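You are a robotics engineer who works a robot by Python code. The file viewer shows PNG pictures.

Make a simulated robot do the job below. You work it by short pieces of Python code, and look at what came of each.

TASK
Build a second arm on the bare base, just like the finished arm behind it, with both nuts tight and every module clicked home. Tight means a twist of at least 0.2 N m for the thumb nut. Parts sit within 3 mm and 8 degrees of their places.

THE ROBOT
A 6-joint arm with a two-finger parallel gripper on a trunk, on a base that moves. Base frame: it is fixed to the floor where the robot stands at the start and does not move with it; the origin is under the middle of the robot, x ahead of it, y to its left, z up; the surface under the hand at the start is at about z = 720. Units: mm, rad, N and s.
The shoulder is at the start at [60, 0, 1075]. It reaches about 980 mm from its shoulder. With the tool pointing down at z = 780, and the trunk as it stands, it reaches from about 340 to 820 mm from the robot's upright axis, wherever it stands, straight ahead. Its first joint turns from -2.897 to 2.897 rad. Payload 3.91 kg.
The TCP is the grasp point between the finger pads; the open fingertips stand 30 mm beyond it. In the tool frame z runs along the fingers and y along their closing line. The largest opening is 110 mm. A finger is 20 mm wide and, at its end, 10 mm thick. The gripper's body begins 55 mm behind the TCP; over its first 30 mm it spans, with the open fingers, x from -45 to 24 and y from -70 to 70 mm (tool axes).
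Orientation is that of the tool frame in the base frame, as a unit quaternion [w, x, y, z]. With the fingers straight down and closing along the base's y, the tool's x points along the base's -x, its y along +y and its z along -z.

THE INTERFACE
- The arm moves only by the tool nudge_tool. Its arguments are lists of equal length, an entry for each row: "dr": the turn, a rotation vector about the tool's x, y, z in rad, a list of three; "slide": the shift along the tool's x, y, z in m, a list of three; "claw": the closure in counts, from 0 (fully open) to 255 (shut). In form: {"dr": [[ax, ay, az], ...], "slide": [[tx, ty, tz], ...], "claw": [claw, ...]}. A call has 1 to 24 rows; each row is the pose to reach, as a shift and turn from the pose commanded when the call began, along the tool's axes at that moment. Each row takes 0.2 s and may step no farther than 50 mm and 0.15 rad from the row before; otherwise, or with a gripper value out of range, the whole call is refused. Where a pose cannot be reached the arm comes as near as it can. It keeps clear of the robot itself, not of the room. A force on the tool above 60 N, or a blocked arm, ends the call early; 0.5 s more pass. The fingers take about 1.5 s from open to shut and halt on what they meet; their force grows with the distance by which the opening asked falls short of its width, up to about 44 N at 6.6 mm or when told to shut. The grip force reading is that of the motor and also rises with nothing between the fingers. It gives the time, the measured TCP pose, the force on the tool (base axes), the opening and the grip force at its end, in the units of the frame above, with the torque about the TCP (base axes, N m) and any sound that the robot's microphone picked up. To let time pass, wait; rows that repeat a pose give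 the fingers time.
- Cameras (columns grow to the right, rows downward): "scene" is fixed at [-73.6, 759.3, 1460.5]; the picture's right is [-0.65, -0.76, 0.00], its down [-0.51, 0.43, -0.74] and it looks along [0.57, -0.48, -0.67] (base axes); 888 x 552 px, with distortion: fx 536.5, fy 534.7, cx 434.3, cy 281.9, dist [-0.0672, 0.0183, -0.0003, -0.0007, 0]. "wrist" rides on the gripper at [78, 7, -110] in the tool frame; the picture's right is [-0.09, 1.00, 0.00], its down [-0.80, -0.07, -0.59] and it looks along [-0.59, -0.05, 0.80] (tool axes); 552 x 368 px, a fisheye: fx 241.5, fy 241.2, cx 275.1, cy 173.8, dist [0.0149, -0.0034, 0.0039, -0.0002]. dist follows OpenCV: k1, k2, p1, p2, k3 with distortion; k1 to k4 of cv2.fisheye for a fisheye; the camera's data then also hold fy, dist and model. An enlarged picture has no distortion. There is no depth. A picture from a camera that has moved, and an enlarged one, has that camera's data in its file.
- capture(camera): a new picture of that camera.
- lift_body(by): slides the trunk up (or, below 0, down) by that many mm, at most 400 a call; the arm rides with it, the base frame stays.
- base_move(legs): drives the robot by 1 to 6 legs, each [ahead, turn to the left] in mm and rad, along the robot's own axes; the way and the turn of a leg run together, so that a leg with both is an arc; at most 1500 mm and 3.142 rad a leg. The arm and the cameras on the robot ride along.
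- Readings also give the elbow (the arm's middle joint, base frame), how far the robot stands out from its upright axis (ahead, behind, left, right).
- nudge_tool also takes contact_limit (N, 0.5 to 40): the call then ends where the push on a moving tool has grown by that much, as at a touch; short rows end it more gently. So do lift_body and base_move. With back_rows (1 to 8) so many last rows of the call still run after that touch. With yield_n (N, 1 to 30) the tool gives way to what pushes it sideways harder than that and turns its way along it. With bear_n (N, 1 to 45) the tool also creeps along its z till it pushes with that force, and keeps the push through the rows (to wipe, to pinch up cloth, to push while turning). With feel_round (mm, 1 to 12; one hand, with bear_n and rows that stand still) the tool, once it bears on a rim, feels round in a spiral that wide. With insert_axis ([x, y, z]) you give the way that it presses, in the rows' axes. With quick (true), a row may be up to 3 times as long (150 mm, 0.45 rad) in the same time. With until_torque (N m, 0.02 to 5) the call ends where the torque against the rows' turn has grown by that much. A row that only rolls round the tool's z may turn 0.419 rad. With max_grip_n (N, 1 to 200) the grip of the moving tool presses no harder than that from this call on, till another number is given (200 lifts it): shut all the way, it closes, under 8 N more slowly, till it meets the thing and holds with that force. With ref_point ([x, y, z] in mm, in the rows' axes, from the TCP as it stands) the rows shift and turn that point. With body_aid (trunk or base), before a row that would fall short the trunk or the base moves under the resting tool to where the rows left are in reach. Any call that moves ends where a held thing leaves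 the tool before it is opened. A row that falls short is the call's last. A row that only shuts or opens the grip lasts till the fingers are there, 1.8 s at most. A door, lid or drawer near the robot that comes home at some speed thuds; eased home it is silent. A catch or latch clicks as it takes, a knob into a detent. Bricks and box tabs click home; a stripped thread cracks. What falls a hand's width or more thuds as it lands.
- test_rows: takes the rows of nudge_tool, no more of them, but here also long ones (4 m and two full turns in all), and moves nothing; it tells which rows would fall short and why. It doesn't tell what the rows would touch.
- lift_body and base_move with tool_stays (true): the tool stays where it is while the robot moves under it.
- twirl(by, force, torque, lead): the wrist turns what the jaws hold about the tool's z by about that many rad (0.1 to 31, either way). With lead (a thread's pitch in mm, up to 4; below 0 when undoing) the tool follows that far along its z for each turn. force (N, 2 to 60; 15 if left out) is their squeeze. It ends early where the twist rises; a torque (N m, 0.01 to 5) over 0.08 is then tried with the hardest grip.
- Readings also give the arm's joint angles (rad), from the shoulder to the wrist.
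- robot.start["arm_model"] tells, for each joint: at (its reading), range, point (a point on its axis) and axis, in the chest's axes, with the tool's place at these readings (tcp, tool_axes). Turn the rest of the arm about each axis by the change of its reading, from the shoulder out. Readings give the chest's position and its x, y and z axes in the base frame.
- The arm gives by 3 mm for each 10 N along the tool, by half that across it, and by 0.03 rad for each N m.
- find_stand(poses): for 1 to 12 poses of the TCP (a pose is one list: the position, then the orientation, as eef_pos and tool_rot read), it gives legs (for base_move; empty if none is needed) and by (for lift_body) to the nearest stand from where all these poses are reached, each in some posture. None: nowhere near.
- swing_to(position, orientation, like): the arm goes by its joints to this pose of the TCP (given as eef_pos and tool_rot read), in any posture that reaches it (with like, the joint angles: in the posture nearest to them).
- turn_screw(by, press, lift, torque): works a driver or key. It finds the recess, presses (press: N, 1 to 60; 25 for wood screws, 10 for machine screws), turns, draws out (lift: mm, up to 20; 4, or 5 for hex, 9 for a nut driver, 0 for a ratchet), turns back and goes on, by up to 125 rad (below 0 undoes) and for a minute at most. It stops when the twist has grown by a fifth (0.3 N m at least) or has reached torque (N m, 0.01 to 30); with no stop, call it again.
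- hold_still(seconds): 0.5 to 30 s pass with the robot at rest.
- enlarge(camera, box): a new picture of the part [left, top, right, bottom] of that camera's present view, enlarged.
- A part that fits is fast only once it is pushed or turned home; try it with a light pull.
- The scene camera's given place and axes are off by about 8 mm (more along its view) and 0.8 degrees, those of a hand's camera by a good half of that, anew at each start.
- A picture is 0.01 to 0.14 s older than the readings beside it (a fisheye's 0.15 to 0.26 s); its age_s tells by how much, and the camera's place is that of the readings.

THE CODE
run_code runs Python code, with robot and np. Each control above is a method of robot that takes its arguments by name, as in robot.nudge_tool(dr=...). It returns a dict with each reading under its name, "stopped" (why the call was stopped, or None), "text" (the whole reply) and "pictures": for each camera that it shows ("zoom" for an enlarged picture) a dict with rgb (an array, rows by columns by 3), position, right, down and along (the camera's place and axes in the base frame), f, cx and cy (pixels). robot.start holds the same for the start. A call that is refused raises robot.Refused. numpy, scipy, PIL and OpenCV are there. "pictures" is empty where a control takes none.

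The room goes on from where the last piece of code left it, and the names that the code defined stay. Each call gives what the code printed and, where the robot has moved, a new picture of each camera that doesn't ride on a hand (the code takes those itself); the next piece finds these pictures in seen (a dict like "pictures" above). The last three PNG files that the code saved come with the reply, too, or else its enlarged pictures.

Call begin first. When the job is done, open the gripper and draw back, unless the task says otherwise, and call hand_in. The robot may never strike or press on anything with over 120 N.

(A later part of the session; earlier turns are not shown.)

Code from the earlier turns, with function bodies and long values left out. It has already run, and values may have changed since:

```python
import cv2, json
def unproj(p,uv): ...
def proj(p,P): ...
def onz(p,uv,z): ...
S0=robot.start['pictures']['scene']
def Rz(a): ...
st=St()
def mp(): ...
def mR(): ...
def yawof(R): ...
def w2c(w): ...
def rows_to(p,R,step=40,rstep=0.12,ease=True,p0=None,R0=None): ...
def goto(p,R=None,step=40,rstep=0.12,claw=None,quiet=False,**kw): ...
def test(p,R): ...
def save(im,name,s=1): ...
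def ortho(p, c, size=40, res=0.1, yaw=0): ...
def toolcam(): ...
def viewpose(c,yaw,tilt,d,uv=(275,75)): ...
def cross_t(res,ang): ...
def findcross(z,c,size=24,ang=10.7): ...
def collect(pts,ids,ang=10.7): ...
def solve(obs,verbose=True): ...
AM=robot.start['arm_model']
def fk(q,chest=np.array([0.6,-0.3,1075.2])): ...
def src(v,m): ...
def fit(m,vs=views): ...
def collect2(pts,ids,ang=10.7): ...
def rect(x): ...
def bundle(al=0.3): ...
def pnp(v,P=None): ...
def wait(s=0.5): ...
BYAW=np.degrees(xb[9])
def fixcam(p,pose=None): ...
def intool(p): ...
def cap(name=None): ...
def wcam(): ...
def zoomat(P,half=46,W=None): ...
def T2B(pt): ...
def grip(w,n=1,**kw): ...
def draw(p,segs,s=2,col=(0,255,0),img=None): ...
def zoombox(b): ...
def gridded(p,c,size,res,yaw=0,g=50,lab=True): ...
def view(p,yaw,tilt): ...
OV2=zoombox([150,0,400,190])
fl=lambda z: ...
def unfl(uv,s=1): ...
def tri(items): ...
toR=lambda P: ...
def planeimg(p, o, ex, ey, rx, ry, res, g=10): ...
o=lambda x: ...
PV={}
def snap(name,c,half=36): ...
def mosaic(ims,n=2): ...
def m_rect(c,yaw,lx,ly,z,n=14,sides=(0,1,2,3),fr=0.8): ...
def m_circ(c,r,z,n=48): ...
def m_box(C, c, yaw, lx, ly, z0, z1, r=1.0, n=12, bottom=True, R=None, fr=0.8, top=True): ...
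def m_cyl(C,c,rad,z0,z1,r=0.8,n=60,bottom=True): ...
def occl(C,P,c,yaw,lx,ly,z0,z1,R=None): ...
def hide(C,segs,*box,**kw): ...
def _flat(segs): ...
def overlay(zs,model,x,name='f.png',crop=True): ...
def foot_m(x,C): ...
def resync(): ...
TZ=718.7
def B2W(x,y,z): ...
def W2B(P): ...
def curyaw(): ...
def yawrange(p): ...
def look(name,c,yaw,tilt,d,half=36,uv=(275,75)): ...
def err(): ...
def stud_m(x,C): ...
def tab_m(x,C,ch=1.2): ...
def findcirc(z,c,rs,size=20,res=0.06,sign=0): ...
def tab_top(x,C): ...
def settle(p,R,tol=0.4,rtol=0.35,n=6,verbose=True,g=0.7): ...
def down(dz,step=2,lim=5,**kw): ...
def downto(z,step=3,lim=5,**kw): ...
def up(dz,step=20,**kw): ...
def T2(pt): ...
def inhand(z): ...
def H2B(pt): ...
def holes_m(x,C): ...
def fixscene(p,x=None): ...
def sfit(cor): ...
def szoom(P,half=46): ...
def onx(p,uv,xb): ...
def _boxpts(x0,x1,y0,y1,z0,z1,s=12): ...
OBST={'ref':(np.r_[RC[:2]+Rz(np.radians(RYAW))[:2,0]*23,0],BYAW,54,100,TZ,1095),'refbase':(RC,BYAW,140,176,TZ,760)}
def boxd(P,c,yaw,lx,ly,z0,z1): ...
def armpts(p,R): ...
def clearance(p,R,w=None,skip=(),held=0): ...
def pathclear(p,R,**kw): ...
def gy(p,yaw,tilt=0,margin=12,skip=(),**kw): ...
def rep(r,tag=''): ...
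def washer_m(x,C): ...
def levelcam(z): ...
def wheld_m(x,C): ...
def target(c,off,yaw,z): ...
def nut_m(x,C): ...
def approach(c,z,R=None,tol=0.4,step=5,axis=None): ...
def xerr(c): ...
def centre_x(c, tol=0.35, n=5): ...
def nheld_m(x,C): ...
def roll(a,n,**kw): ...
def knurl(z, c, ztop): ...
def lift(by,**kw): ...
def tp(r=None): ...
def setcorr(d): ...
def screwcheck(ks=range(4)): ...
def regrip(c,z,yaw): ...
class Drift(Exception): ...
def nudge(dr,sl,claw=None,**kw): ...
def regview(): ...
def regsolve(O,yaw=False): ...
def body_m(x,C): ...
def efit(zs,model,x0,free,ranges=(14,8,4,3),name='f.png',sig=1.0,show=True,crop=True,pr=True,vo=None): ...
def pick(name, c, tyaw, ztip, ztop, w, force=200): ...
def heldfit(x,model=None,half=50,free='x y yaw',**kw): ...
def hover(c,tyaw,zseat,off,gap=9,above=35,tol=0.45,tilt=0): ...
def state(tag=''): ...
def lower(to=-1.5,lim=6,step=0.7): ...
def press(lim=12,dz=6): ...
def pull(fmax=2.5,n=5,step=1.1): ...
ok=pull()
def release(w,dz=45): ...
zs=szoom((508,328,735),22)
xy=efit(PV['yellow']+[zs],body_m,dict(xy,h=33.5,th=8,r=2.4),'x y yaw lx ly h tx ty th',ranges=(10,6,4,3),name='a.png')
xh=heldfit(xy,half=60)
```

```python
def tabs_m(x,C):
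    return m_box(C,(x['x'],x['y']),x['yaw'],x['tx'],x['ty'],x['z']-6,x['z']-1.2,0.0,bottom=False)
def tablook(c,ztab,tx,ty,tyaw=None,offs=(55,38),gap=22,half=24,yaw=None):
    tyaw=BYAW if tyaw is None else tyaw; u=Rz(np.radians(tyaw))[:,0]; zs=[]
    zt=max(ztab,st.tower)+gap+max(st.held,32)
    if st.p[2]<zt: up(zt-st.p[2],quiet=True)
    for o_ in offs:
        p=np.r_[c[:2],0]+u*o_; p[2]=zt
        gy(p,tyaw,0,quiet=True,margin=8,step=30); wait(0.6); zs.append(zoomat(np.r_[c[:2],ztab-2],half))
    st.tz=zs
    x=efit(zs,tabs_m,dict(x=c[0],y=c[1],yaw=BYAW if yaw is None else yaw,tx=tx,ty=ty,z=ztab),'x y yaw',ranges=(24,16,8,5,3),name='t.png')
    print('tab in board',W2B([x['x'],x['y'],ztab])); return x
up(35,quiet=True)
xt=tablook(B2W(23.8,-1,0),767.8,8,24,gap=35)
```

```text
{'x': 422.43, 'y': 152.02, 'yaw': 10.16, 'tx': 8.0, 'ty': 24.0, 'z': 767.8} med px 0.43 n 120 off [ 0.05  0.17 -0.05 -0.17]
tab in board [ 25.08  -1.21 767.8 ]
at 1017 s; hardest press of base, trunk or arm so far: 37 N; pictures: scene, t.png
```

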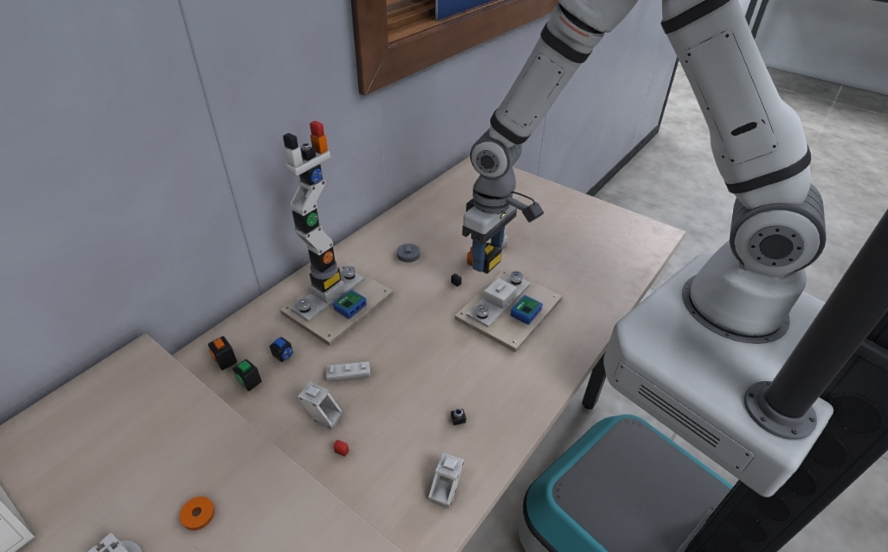

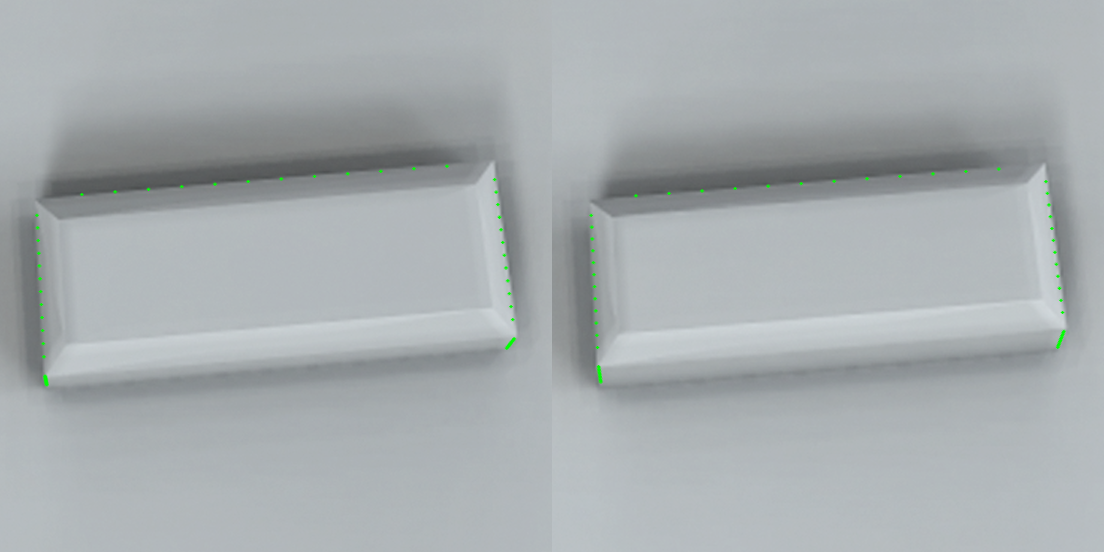

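```python
hover(B2W(24.7,-1.25,0),10.55-xh['yaw'],760.8,(xh['x'],xh['y']),gap=10,above=20)
lower()
save(szoom(B2W(23,0,775),26)['rgb'],'a.png')
```

```text
settled 4 [-0.09  0.22  0.34] [0.02 0.03 0.16]
goto t1028 p [421.22 152.41 799.07] yaw 10.55 z [-0.14 -0.01] F [-0.6, -0.9, 3.9] T [0.04, 0.04, -0.03] w 49.4 g 44.0 stop  heard: snap
lower off(board axes) [-0.22  0.79  0.75] dyaw -0.15 F [-0.34, -1.0, 3.45] w 49.4
at 1029 s; hardest press of base, trunk or arm so far: 37 N; pictures: scene, a.png
```

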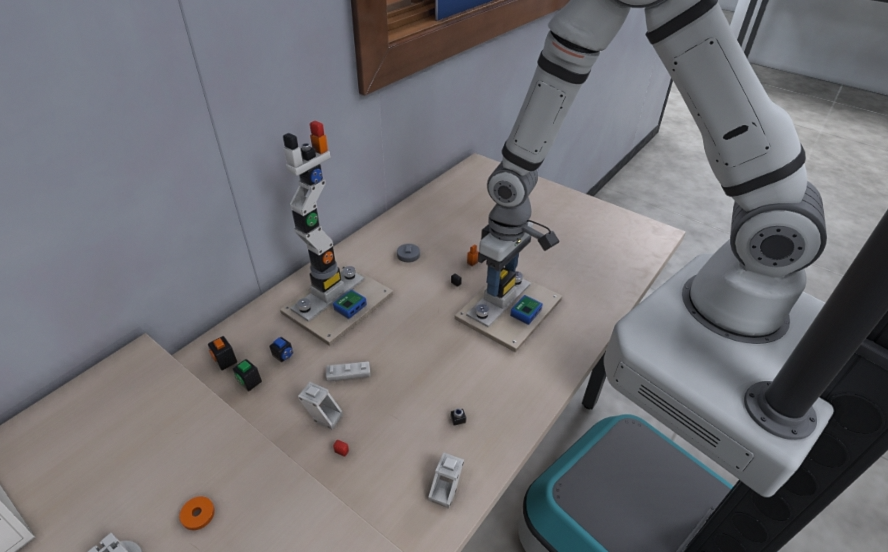

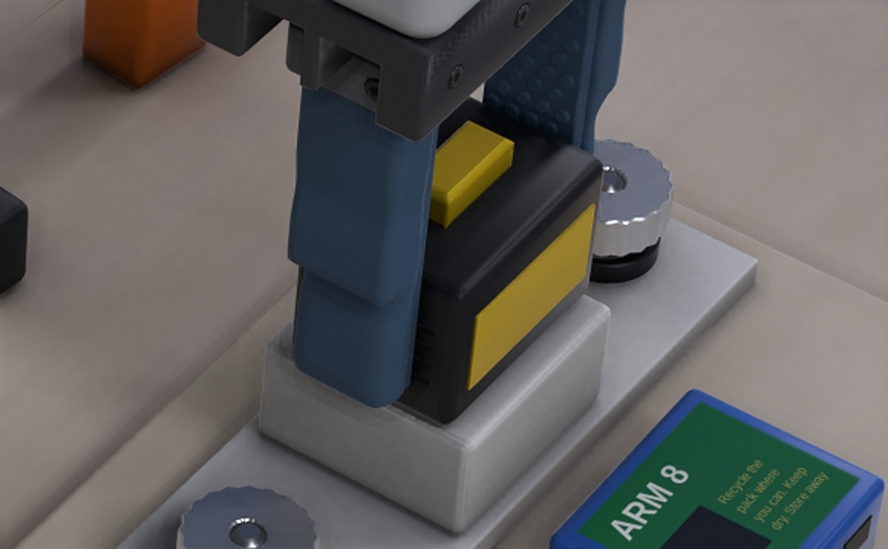

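```python
ok=pull(); print('held fast:',ok); assert ok
release(60,60); st.tower=803
gy((600,170,880),46.5,0,claw=w2c(62),quiet=True)
look('disc',(662,188,730),46.5,0,215,45)
zs=szoom((662,188,730),20)
def disc_m(x,C):
    c=(x['x'],x['y']); z1=x['z0']+x['h']
    b=m_cyl(C,c,x['R'],x['z0'],z1,1.5)+m_box(C,c,x['yaw'],x['tx'],x['ty'],z1,z1+x['th']-1.2,0.0,bottom=False)
    if 'w' in x:
        for sg in(-1,1): b=hide(C,b,(0,sg*(x['w']/2+7)),0,23,16,-31,60)
    return b
xd=efit(PV['disc']+[zs],disc_m,dict(x=662,y=188,yaw=46.5,R=25,z0=TZ,h=14,tx=12,ty=20,th=7),'x y yaw R h tx ty th',ranges=(30,20,10,5,3))
```

```text
pull off(board axes) [-0.15  0.86  0.65] dyaw -0.15 F [-0.37, -0.2, 0.85] w 49.4
pull off(board axes) [-1.19  0.6   0.28] dyaw -0.15 F [0.03, -0.38, -2.11] w 49.4
pull off(board axes) [-1.    0.66  0.24] dyaw -0.15 F [-0.22, -0.3, -5.53] w 49.4
held fast: True
released t1033 p [421.37 152.46 798.85] yaw 10.55 z [-0.16 -0.02] F [1.0, -0.5, 0.1] T [0.01, -0.02, -0.02] w 60.4 g 0.1 stop  mean force: [-0.16, 0.31, -0.08]
{'x': 662.34, 'y': 190.9, 'yaw': 46.77, 'R': 26.02, 'z0': 718.7, 'h': 13.65, 'tx': 11.89, 'ty': 20.07, 'th': 7.38} med px 0.24 n 336 off [ 0.76 -0.18 -0.8   0.17  0.25  0.01]
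at 1040 s; hardest press of base, trunk or arm so far: 37 N; pictures: scene, f.png
```

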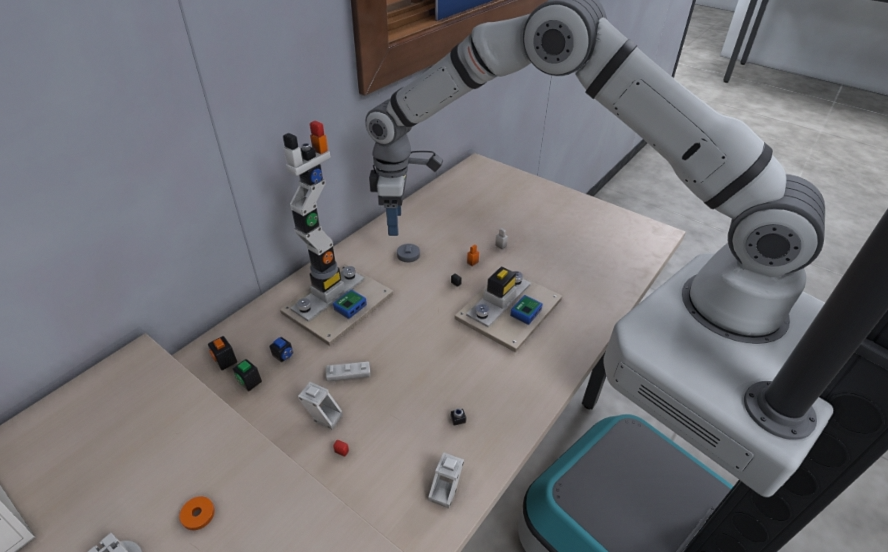

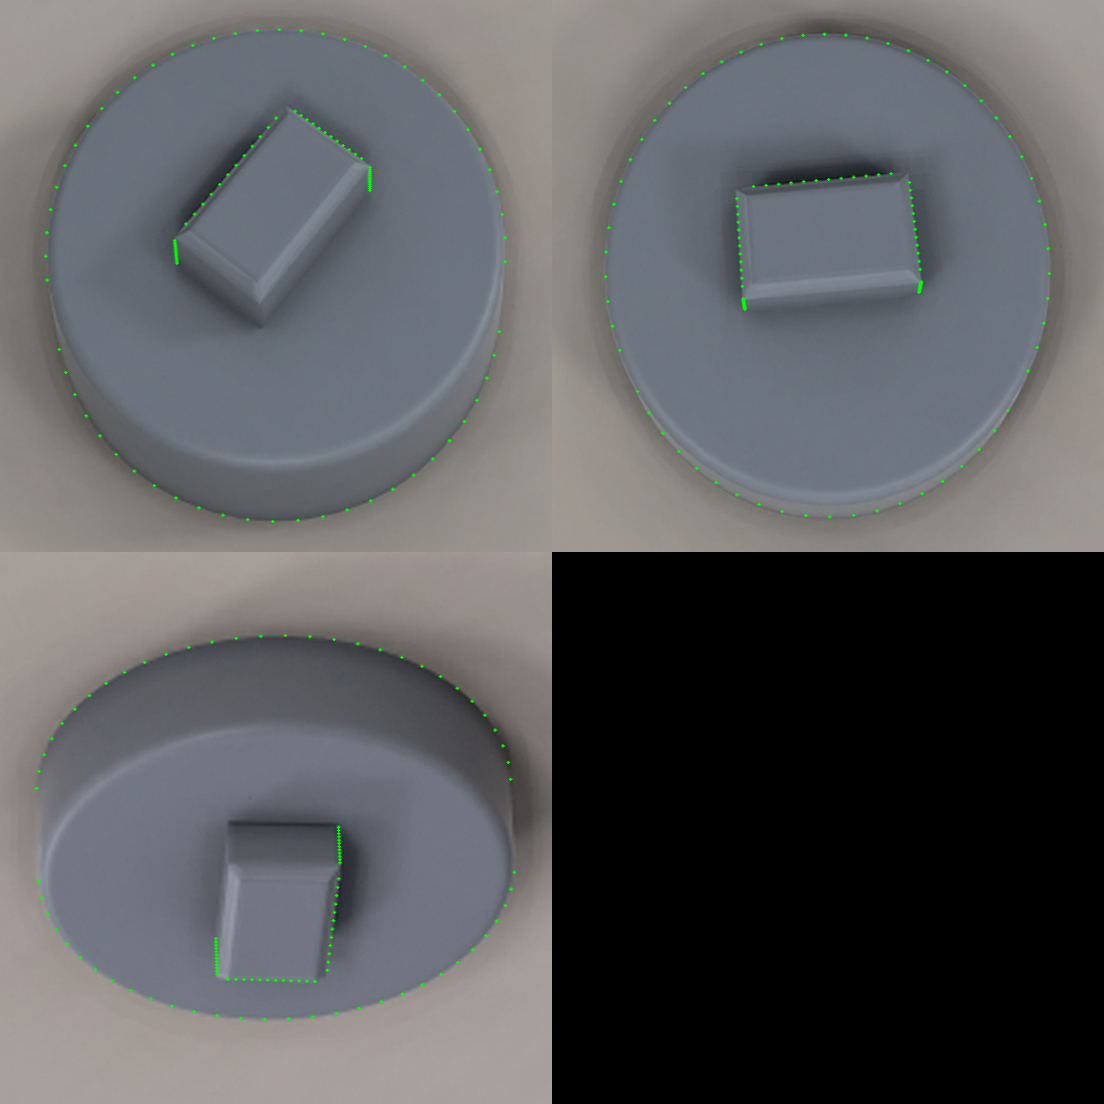

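```python
pick('disc',(663.1,190.7),xd['yaw'],TZ+2.5,740,62)
xh=heldfit(xd,disc_m,half=55)
up(50,quiet=True)
xt=tablook(B2W(24.2,-0.7,0),802.3,10,22)
```

```text
clear at grip (np.float64(73.21539893422246), 'refbase')
centred 3 [ 0.26 -0.47]
grip t1051 p [663.43 191.1  750.96] yaw 46.56 z [ 0.04 -0.06] F [0.2, 0.0, 0.2] T [-0.01, -0.01, 0.01] w 51.2 g 44.4 stop  mean force: [0.24, 0.04, -0.04]
 t1052 p [663.5  191.07 750.88] yaw 46.56 z [ 0.03 -0.07] F [-0.4, -0.1, -0.2] T [-0.01, 0.01, 0.02] w 51.2 g 44.4 stop  mean force: [0.17, -0.14, 0.08]
lifted t1056 p [663.34 191.   804.92] yaw 46.55 z [ 0.04 -0.07] F [-0.8, -0.3, -0.4] T [0.0, -0.02, 0.0] w 51.2 g 44.1 stop  mean force: [0.05, 0.2, -0.27]
{'x': 0.12, 'y': 0.08, 'yaw': 0.31, 'R': 26.02, 'z0': -32.18, 'h': 13.65, 'tx': 11.89, 'ty': 20.07, 'th': 7.38, 'w': 52.2} med px 0.24 n 112 off []
{'x': 422.5, 'y': 152.97, 'yaw': 9.81, 'tx': 10.0, 'ty': 22.0, 'z': 802.3} med px 0.46 n 120 off [ 0.24 -0.01 -0.24  0.01]
tab in board [ 25.33  -0.29 802.3 ]
at 1062 s; hardest press of base, trunk or arm so far: 37 N; pictures: scene, f.png, t.png
```

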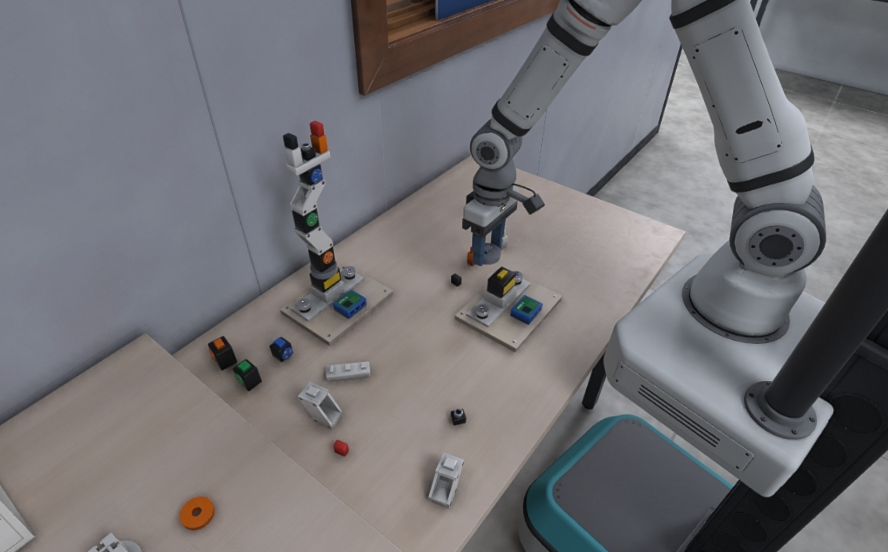

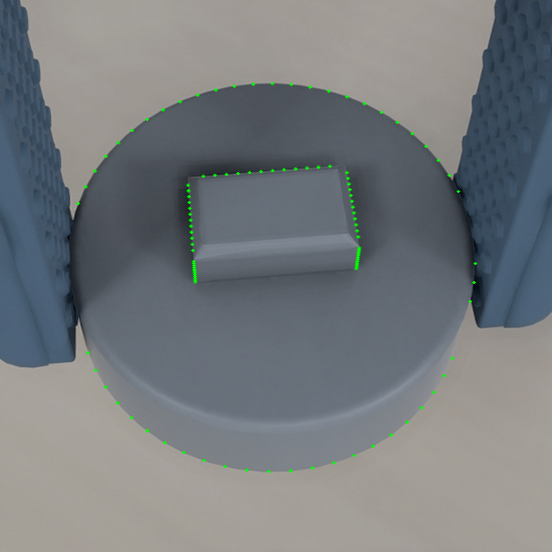

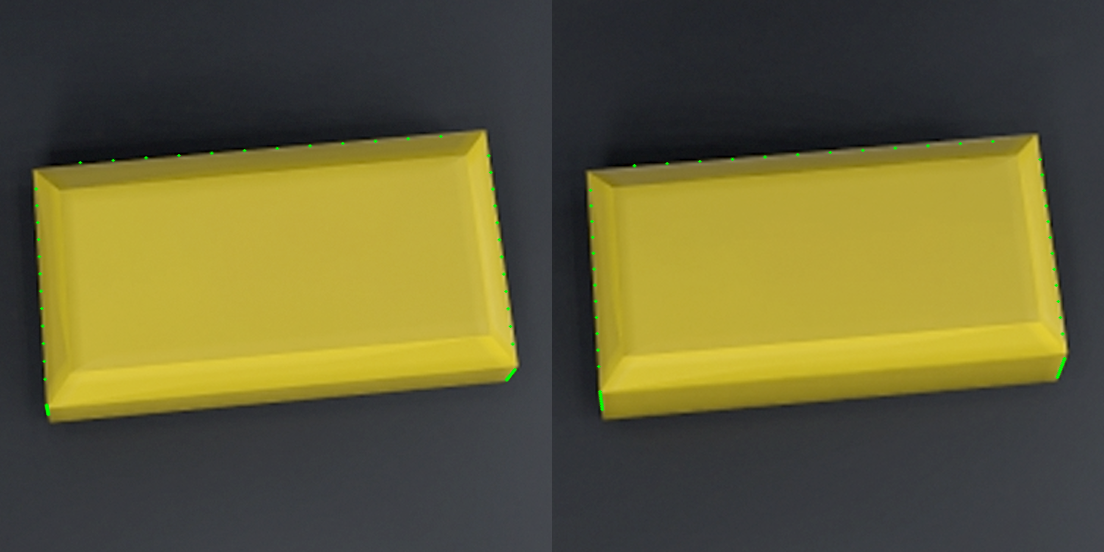

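```python
hover(B2W(24.8,-0.4,0),10.2-xh['yaw'],795.0,(xh['x'],xh['y']),gap=10,above=15)
lower()
save(szoom(B2W(23,0,795),26)['rgb'],'a.png')
```

```text
settled 6 [-0.61 -0.34  2.32] [ 0.07 -0.07 -0.25]
goto t1074 p [421.48 152.91 831.81] yaw 9.98 z [-0.15 -0.02] F [-1.2, 0.4, 1.0] T [0.0, -0.02, 0.03] w 51.2 g 44.5 stop stopped in row 10: the force on the tool changed by as much as was asked; the commanded po 
lower off(board axes) [-0.36  0.31  4.63] dyaw 0.09 F [-0.69, 0.07, 1.13] w 51.2
at 1074 s; hardest press of base, trunk or arm so far: 37 N; pictures: scene, a.png
```

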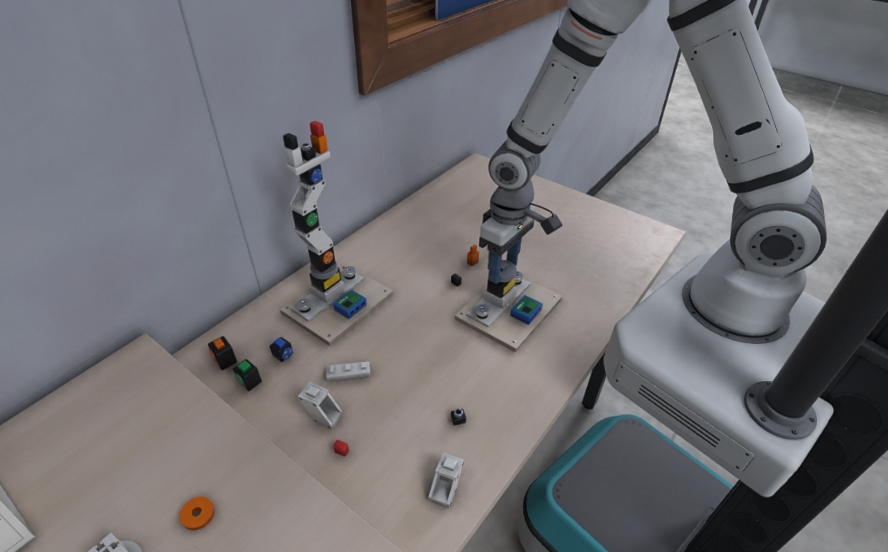

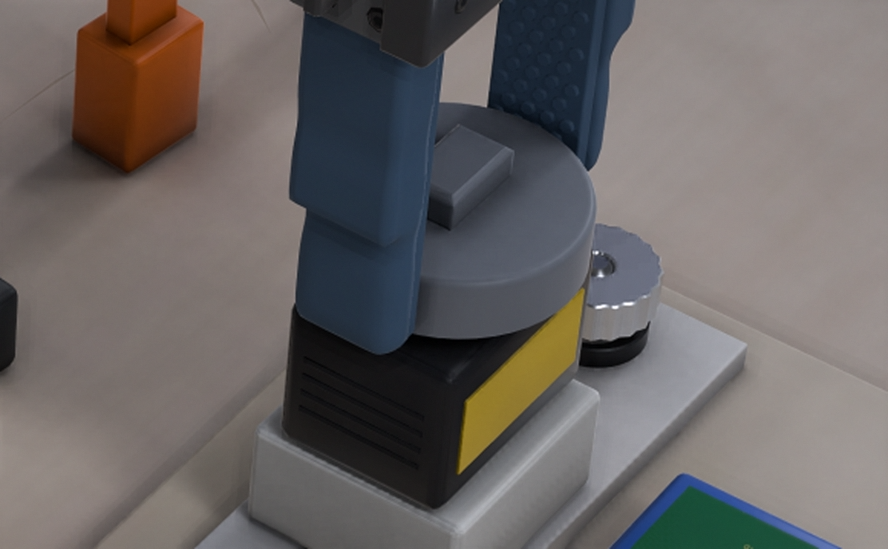

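```python
lower(lim=9)
save(szoom(B2W(23,0,795),26)['rgb'],'a.png')
```

```text
goto t1077 p [420.75 152.93 825.78] yaw 10.16 z [-0.24 -0.06] F [-3.9, 2.8, 4.4] T [0.05, 0.06, 0.06] w 51.2 g 43.7 stop  heard: snap
lower off(board axes) [-0.01  0.7  -1.18] dyaw 0.27 F [-3.54, 2.79, 3.73] w 51.2
at 1077 s; hardest press of base, trunk or arm so far: 37 N; pictures: scene, a.png
```

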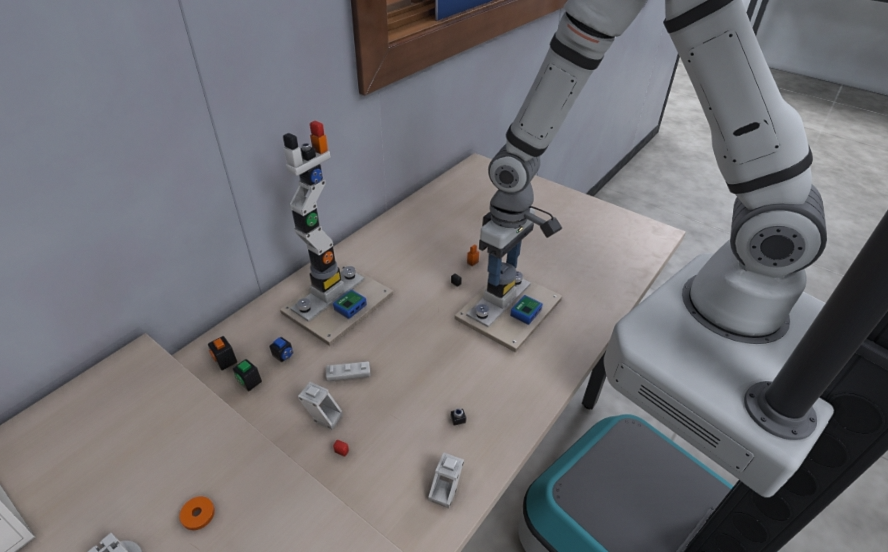

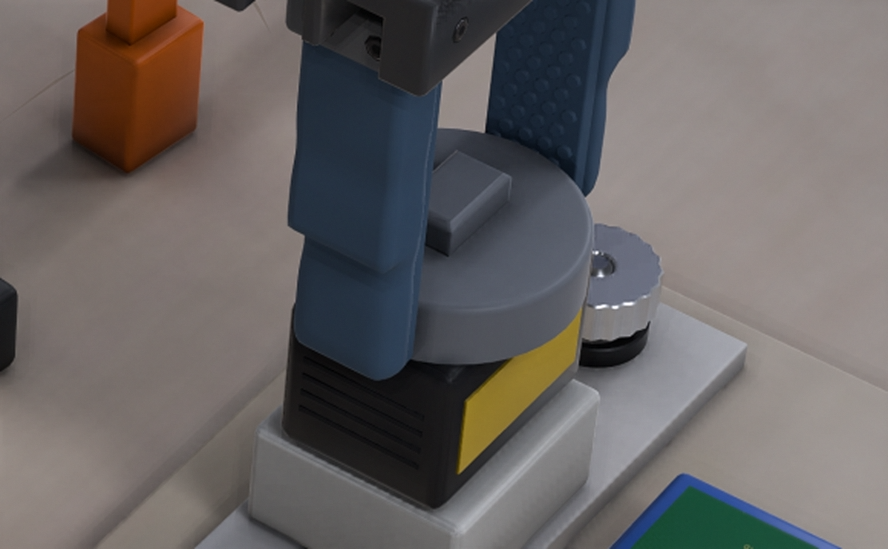

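```python
ok=pull(); print('held fast:',ok); assert ok
release(62,70); st.tower=816
q0=np.array(AM['at']); 
def planar(j2,j3):
    q=q0.copy(); q[0]=0; q[1]=j2; q[3]=j3; q[4]=0; q[5]=np.pi-j2-j3; q[6]=0
    p,R=fk(q,np.zeros(3)); return p[0]-60,p[2]
J2,J3=np.meshgrid(np.linspace(-0.6,1.7,70),np.linspace(0.2,2.56,70)); HZ=np.array([planar(a,b) for a,b in zip(J2.ravel(),J3.ravel())])
from scipy.interpolate import LinearNDInterpolator
IK=LinearNDInterpolator(HZ,np.c_[J2.ravel(),J3.ravel()])
need={'orange':(640,632,760),'orangeup':(640,632,815),'green':(565,620,760),'linkB':(193,497,770),'linkBup':(193,497,830),'cam':(273,400,752),'camup':(273,400,810),'site':(421,153,850),'site2':(421,153,1130),'red':(349,577,752),'white':(547,9,760)}
def evalstand(x,y,hd,cz):
    S=np.array([x+60*np.cos(hd),y+60*np.sin(hd)]); o={}
    for k,p in need.items():
        j2,j3=IK(np.hypot(*(np.array(p[:2])-S)),p[2]-cz); o[k]=(round(float(j3),2),round(float(np.pi-j2-j3),2))
    return o
for s in [(-20,175,0.5,1043),(-20,175,0.5,1010),(0,150,0.6,1020),(20,120,0.7,1020),(30,100,0.75,1020),(0,130,0.7,1020)]: print(s,W2B((s[0],s[1],0))[:2],evalstand(*s))
SC=fixscene(S0); zz=szoom((0,100,850),150); save(zz['rgb'],'a.png')
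print(st.last['chest position'])
```

```text
pull off(board axes) [-0.92  0.45 -1.58] dyaw 0.15 F [-2.92, 2.49, 0.87] w 51.2
pull off(board axes) [-0.27  0.57 -0.98] dyaw 0.15 F [-2.02, 3.01, -4.55] w 51.2
held fast: True
released t1081 p [421.24 153.34 825.5 ] yaw 10.14 z [-0.12 -0.09] F [0.5, 0.6, 0.0] T [0.03, -0.01, -0.04] w 61.8 g 0.0 stop  mean force: [-0.12, 0.04, -0.01]
(-20, 175, 0.5, 1043) [-405.01  105.06] {'orange': (0.72, 1.09), 'orangeup': (0.76, 1.15), 'green': (1.19, 0.84), 'linkB': (2.43, 0.07), 'linkBup': (2.45, 0.24), 'cam': (2.48, -0.03), 'camup': (2.51, 0.13), 'site': (2.28, 0.39), 'site2': (1.97, 1.17), 'red': (1.94, 0.37), 'white': (1.74, 0.52)}
(-20, 175, 0.5, 1010) [-405.01  105.06] {'orange': (0.75, 1.12), 'orangeup': (0.76, 1.19), 'green': (1.21, 0.88), 'linkB': (2.44, 0.16), 'linkBup': (2.44, 0.34), 'cam': (2.5, 0.06), 'camup': (2.52, 0.24), 'site': (2.27, 0.48), 'site2': (1.9, 1.26), 'red': (1.96, 0.43), 'white': (1.75, 0.57)}
(0, 150, 0.6, 1020) [-390.1    76.73] {'orange': (0.76, 1.1), 'orangeup': (0.78, 1.17), 'green': (1.2, 0.86), 'linkB': (2.41, 0.16), 'linkBup': (2.42, 0.32), 'cam': (2.5, 0.03), 'camup': (2.51, 0.21), 'site': (2.33, 0.43), 'site2': (1.97, 1.23), 'red': (1.94, 0.42), 'white': (1.83, 0.51)}
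(20, 120, 0.7, 1020) [-376.14   43.48] {'orange': (0.73, 1.12), 'orangeup': (0.75, 1.18), 'green': (1.18, 0.88), 'linkB': (2.36, 0.19), 'linkBup': (2.37, 0.35), 'cam': (2.48, 0.05), 'camup': (2.49, 0.22), 'site': (2.38, 0.4), 'site2': (2.02, 1.23), 'red': (1.9, 0.45), 'white': (1.91, 0.46)}
(30, 100, 0.75, 1020) [-370.1    21.95] {'orange': (0.68, 1.15), 'orangeup': (0.7, 1.21), 'green': (1.14, 0.89), 'linkB': (2.32, 0.22), 'linkBup': (2.33, 0.37), 'cam': (2.45, 0.07), 'camup': (2.47, 0.23), 'site': (2.4, 0.39), 'site2': (2.04, 1.23), 'red': (1.87, 0.47), 'white': (1.95, 0.43)}
(0, 130, 0.7, 1020) [-393.89   57.09] {'orange': (0.63, 1.17), 'orangeup': (0.65, 1.23), 'green': (1.13, 0.9), 'linkB': (2.36, 0.19), 'linkBup': (2.37, 0.35), 'cam': (2.46, 0.06), 'camup': (2.48, 0.23), 'site': (2.32, 0.43), 'site2': (1.97, 1.23), 'red': (1.89, 0.45), 'white': (1.83, 0.5)}
[-0.0, 0.9, 1042.2]
at 1084 s; hardest press of base, trunk or arm so far: 37 N; pictures: scene, a.png
```

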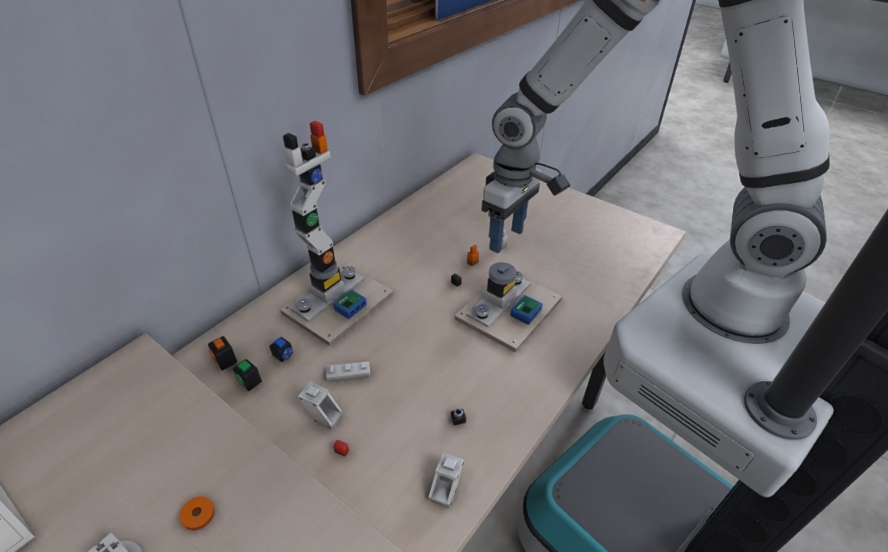

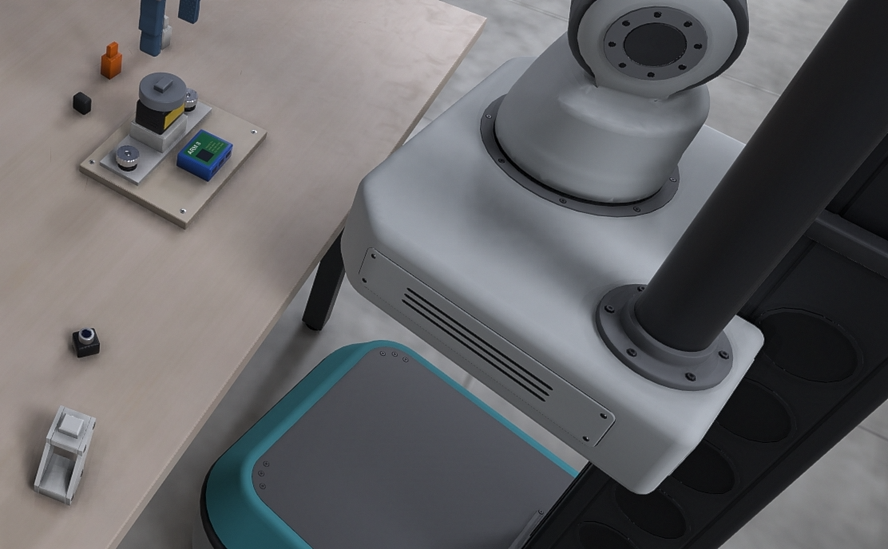

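```python
for z_ in (800,820,840,860): print(z_,onz(zz,(581,157),z_))
d=unproj(zz,(581,157))[0]; t=((np.array([60,0])-zz['position'][:2])@d[:2])/(d[:2]@d[:2]); zt=(zz['position']+t*d)[2]; print('chest top',zt)
print('corners',onz(zz,[(357,190),(375,235),(515,57),(680,440),(765,325)],zt))
c=onz(zz,(680,440),zt)[0]; d=unproj(zz,(645,493))[0]; t=((c[:2]-zz['position'][:2])@d[:2])/(d[:2]@d[:2]); print('bottom',zz['position']+t*d)
print('table edge',[W2B(p) for p in onz(zz,[(487,17),(122,545)],TZ)])
print('leg foot',[W2B(p) for p in onz(zz,[(312,328)],0)])
for z_ in(250,300,350): print('base',z_,onz(zz,[(205,490),(355,345),(580,478)],z_))
print('second table',[W2B(p) for p in onz(SC,[(146,334),(400,551)],TZ)],'first table left',[W2B(p) for p in onz(OV2,proj(OV2,[(350,636,722),(150,597,722)]),TZ)])
```

```text
800 [[ 70.46 -98.89 800.  ]]
820 [[ 66.07 -73.28 820.  ]]
840 [[ 61.68 -47.66 840.  ]]
860 [[ 57.29 -22.04 860.  ]]
chest top 876.3672439801252
corners [[ 162.91  187.38  876.37]
 [ 122.94  219.33  876.37]
 [ 166.36  -92.27  876.37]
 [-120.7   217.81  876.37]
 [-123.91   70.8   876.37]]
bottom [-126.29  218.31  808.23]
table edge [array([-194.22, -492.14,  718.7 ]), array([-203.62,  400.25,  718.7 ])]
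leg foot [array([-117.68, -428.64,    0.  ])]
base 250 [[ 224.2   206.14  250.  ]
 [ 226.17 -139.82  250.  ]
 [-100.3  -193.02  250.  ]]
base 300 [[ 211.88  228.87  300.  ]
 [ 213.76 -102.94  300.  ]
 [ -99.35 -153.95  300.  ]]
base 350 [[ 199.55  251.6   350.  ]
 [ 201.36  -66.05  350.  ]
 [ -98.39 -114.89  350.  ]]
second table [array([510.36, 489.21, 718.7 ]), array([-136.1,  490.1,  718.7])] first table left [array([ 45.9 , 489.08, 718.7 ]), array([-159.35,  488.62,  718.7 ])]
at 1084 s; hardest press of base, trunk or arm so far: 37 N; pictures: none, as the robot has not moved
```

```python
gy((400,330,950),BYAW,0,quiet=True)
gy((430,480,980),40,-15); wait(0.6)
WC=cap('w.png')
print(st.last['joint angles'])
ZC=zoombox([200,0,480,200]); save(fl(ZC),'a.png',2)
```

```text
goto t1088 p [431.32 477.47 979.27] yaw 39.85 z [11.48  9.48] F [0.6, -0.7, -0.6] T [0.0, 0.05, 0.03] w 61.8 g 0.1 stop  
[-0.932, 0.525, 0.0, 1.691, -0.098, 0.67, 0.305]
at 1088 s; hardest press of base, trunk or arm so far: 37 N; pictures: scene, w.png, a.png
```

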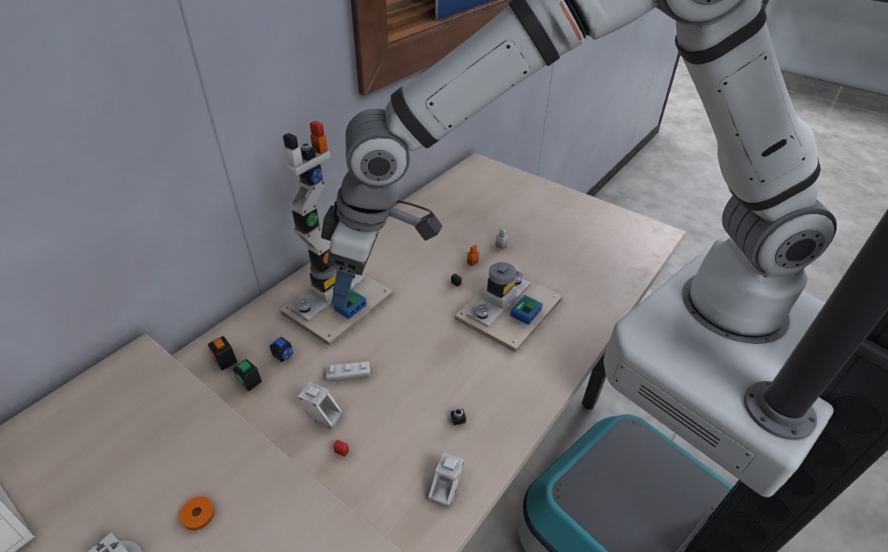

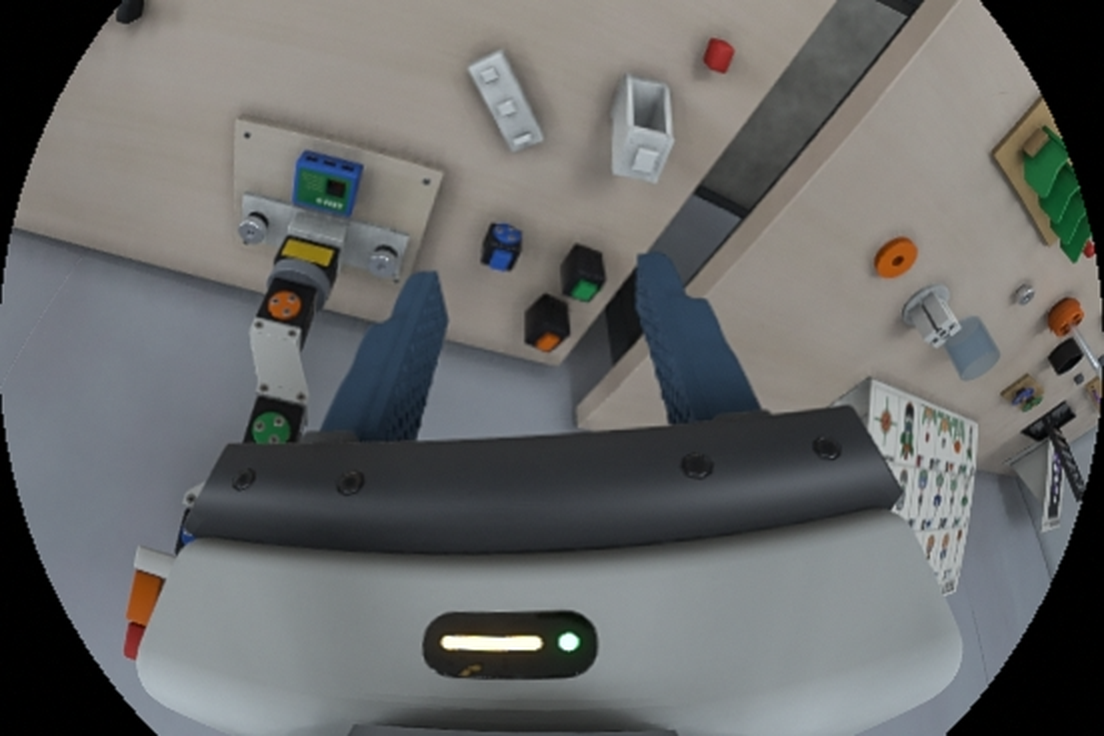

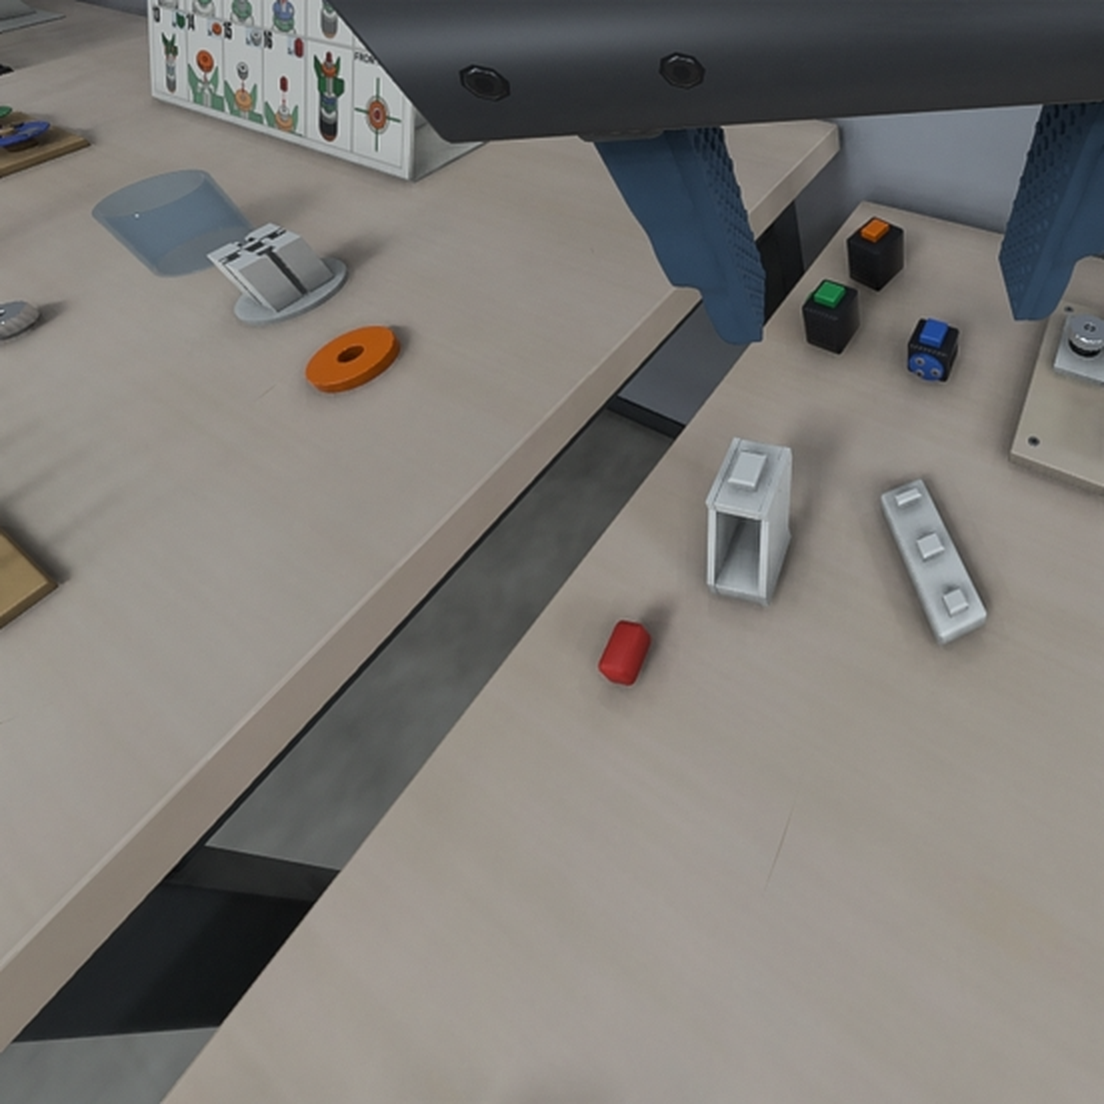

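```python
P,e=tri([(SC,(146,334)),(ZC,unfl((832,122),2))]); print('corner',W2B(P),e)
print([W2B(p) for p in onz(ZC,unfl([(0,968),(400,578),(676,290)],2),P[2])],[W2B(p) for p in onz(SC,[(146,334),(400,551)],P[2])])
T2Y=W2B(P)[1]; T2Z=P[2]
for k,c in(('orange',(640,632,740)),('green',(565,620,740)),('blue',(582,545,735)),('linkA',(425,568,750)),('palm',(472,481,730)),('red',(349,577,730))):
    snap(k,c,22 if k not in('linkA','palm') else 36); PV[k].append(szoom(c,18 if k not in('linkA','palm') else 26))
save(mosaic([fl(PV[k][0]) for k in('orange','green','blue','linkA')]),'a.png')
save(np.vstack([cv2.resize(PV[k][1]['rgb'],(555,345)) for k in('orange','green','blue')]),'b.png')
```

```text
corner [414.51 511.8  803.24] 0.49021680100461107
[array([-101.78,  505.56,  803.24]), array([  9.66, 500.63, 803.24]), array([188.32, 503.83, 803.24])] [array([413.78, 511.95, 803.24]), array([-160.11,  512.74,  803.24])]
at 1088 s; hardest press of base, trunk or arm so far: 37 N; pictures: a.png, b.png
```

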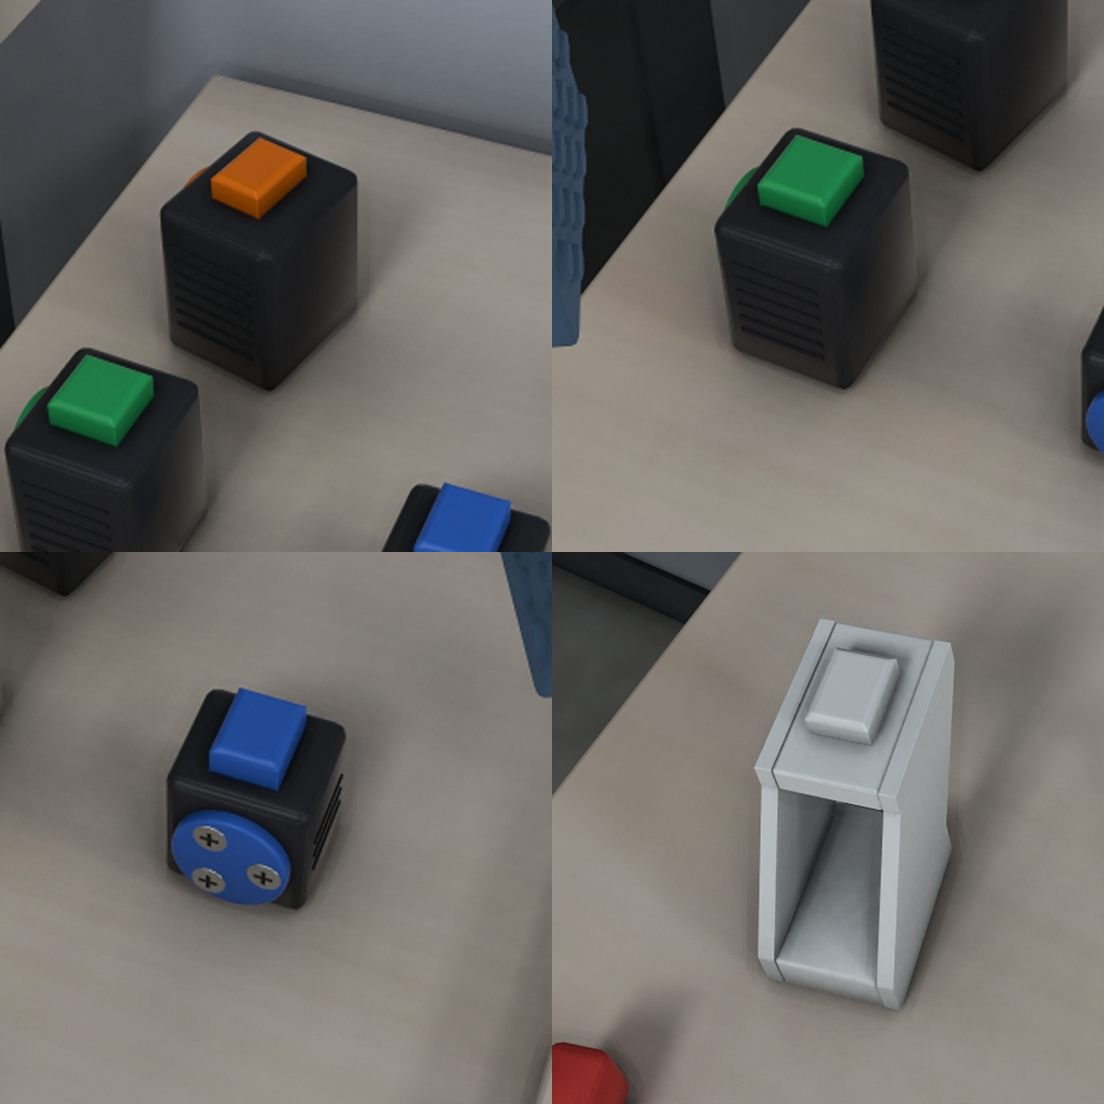

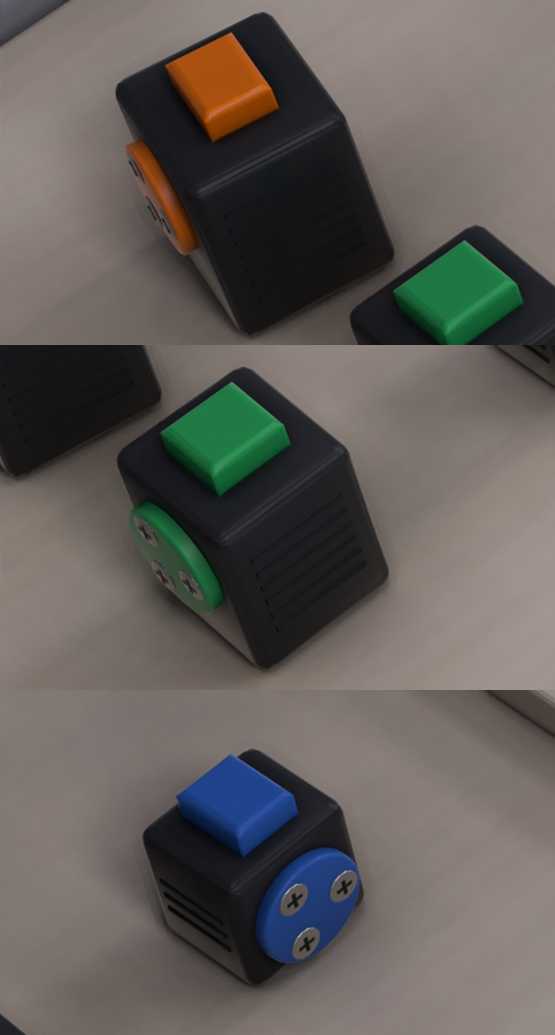

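```python
OBST['table2']=(B2W(100,503+400,0),BYAW,640,800,740,806)
def servo_m(x,C):
    b=body_m(x,C); R=Rz(np.radians(x['yaw'])); hc=np.array([x['x'],x['y']])-R[:2,0]*(x['lx']/2+2)
    return hide(C,b,hc,x['yaw'],5,26,x['z0']+x['h']-30,x['z0']+x['h']-3)
PX={}
ini={'orange':((260,166),(222,80),[(212,178),(262,139)],(32,36,42,14,18)),'green':((811-552,167),(224,424-345),[(759-552,178),(796-552,137)],(32,33,39,16,16)),'blue':((259,728-552),(236,793-690),[(282,770-552),(211,750-552)],(26,29,30,16,14))}
for k,(a,b,ed,(lx,ly,h,tx,ty)) in ini.items():
    P,e=tri([(PV[k][0],unfl(a)),(PV[k][1],np.array(b)*1.6)]); Q=onz(PV[k][0],unfl(ed),P[2]); d=Q[1]-Q[0]
    yaw=np.degrees(np.arctan2(d[1],d[0]))-90; print(k,P,e,yaw)
    PX[k]=efit(PV[k],servo_m,dict(x=P[0],y=P[1],yaw=yaw,lx=lx,ly=ly,z0=TZ,h=P[2]-7-TZ,r=2.4,tx=tx,ty=ty,th=7),'x y yaw lx ly h tx ty',ranges=(16,10,6,4,3),name=k+'.png')
```

```text
orange [639.45 635.93 770.3 ] 0.6507415267729271 -93.92675706722262
{'x': 641.79, 'y': 637.57, 'yaw': -91.2, 'lx': 31.65, 'ly': 36.87, 'z0': 718.7, 'h': 43.62, 'r': 2.4, 'tx': 13.25, 'ty': 18.8, 'th': 7.0} med px 0.23 n 209 off [ 0.05 -0.32 -0.31  1.85]
green [566.8  624.06 767.53] 0.21537886409749976 -84.74155367279738
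{'x': 568.61, 'y': 625.82, 'yaw': -80.69, 'lx': 29.36, 'ly': 33.0, 'z0': 718.7, 'h': 39.79, 'r': 2.4, 'tx': 15.64, 'ty': 16.1, 'th': 7.0} med px 0.24 n 221 off [ 0.04 -0.3  -0.21  1.73]
blue [584.1  549.05 757.63] 0.11406425932312725 13.385484616448068
{'x': 586.32, 'y': 550.19, 'yaw': 12.45, 'lx': 27.36, 'ly': 29.24, 'z0': 718.7, 'h': 30.19, 'r': 2.4, 'tx': 17.86, 'ty': 14.05, 'th': 7.0} med px 0.24 n 198 off [ 0.01 -0.28 -0.07  1.62]
at 1088 s; hardest press of base, trunk or arm so far: 37 N; pictures: orange.png, green.png, blue.png
```

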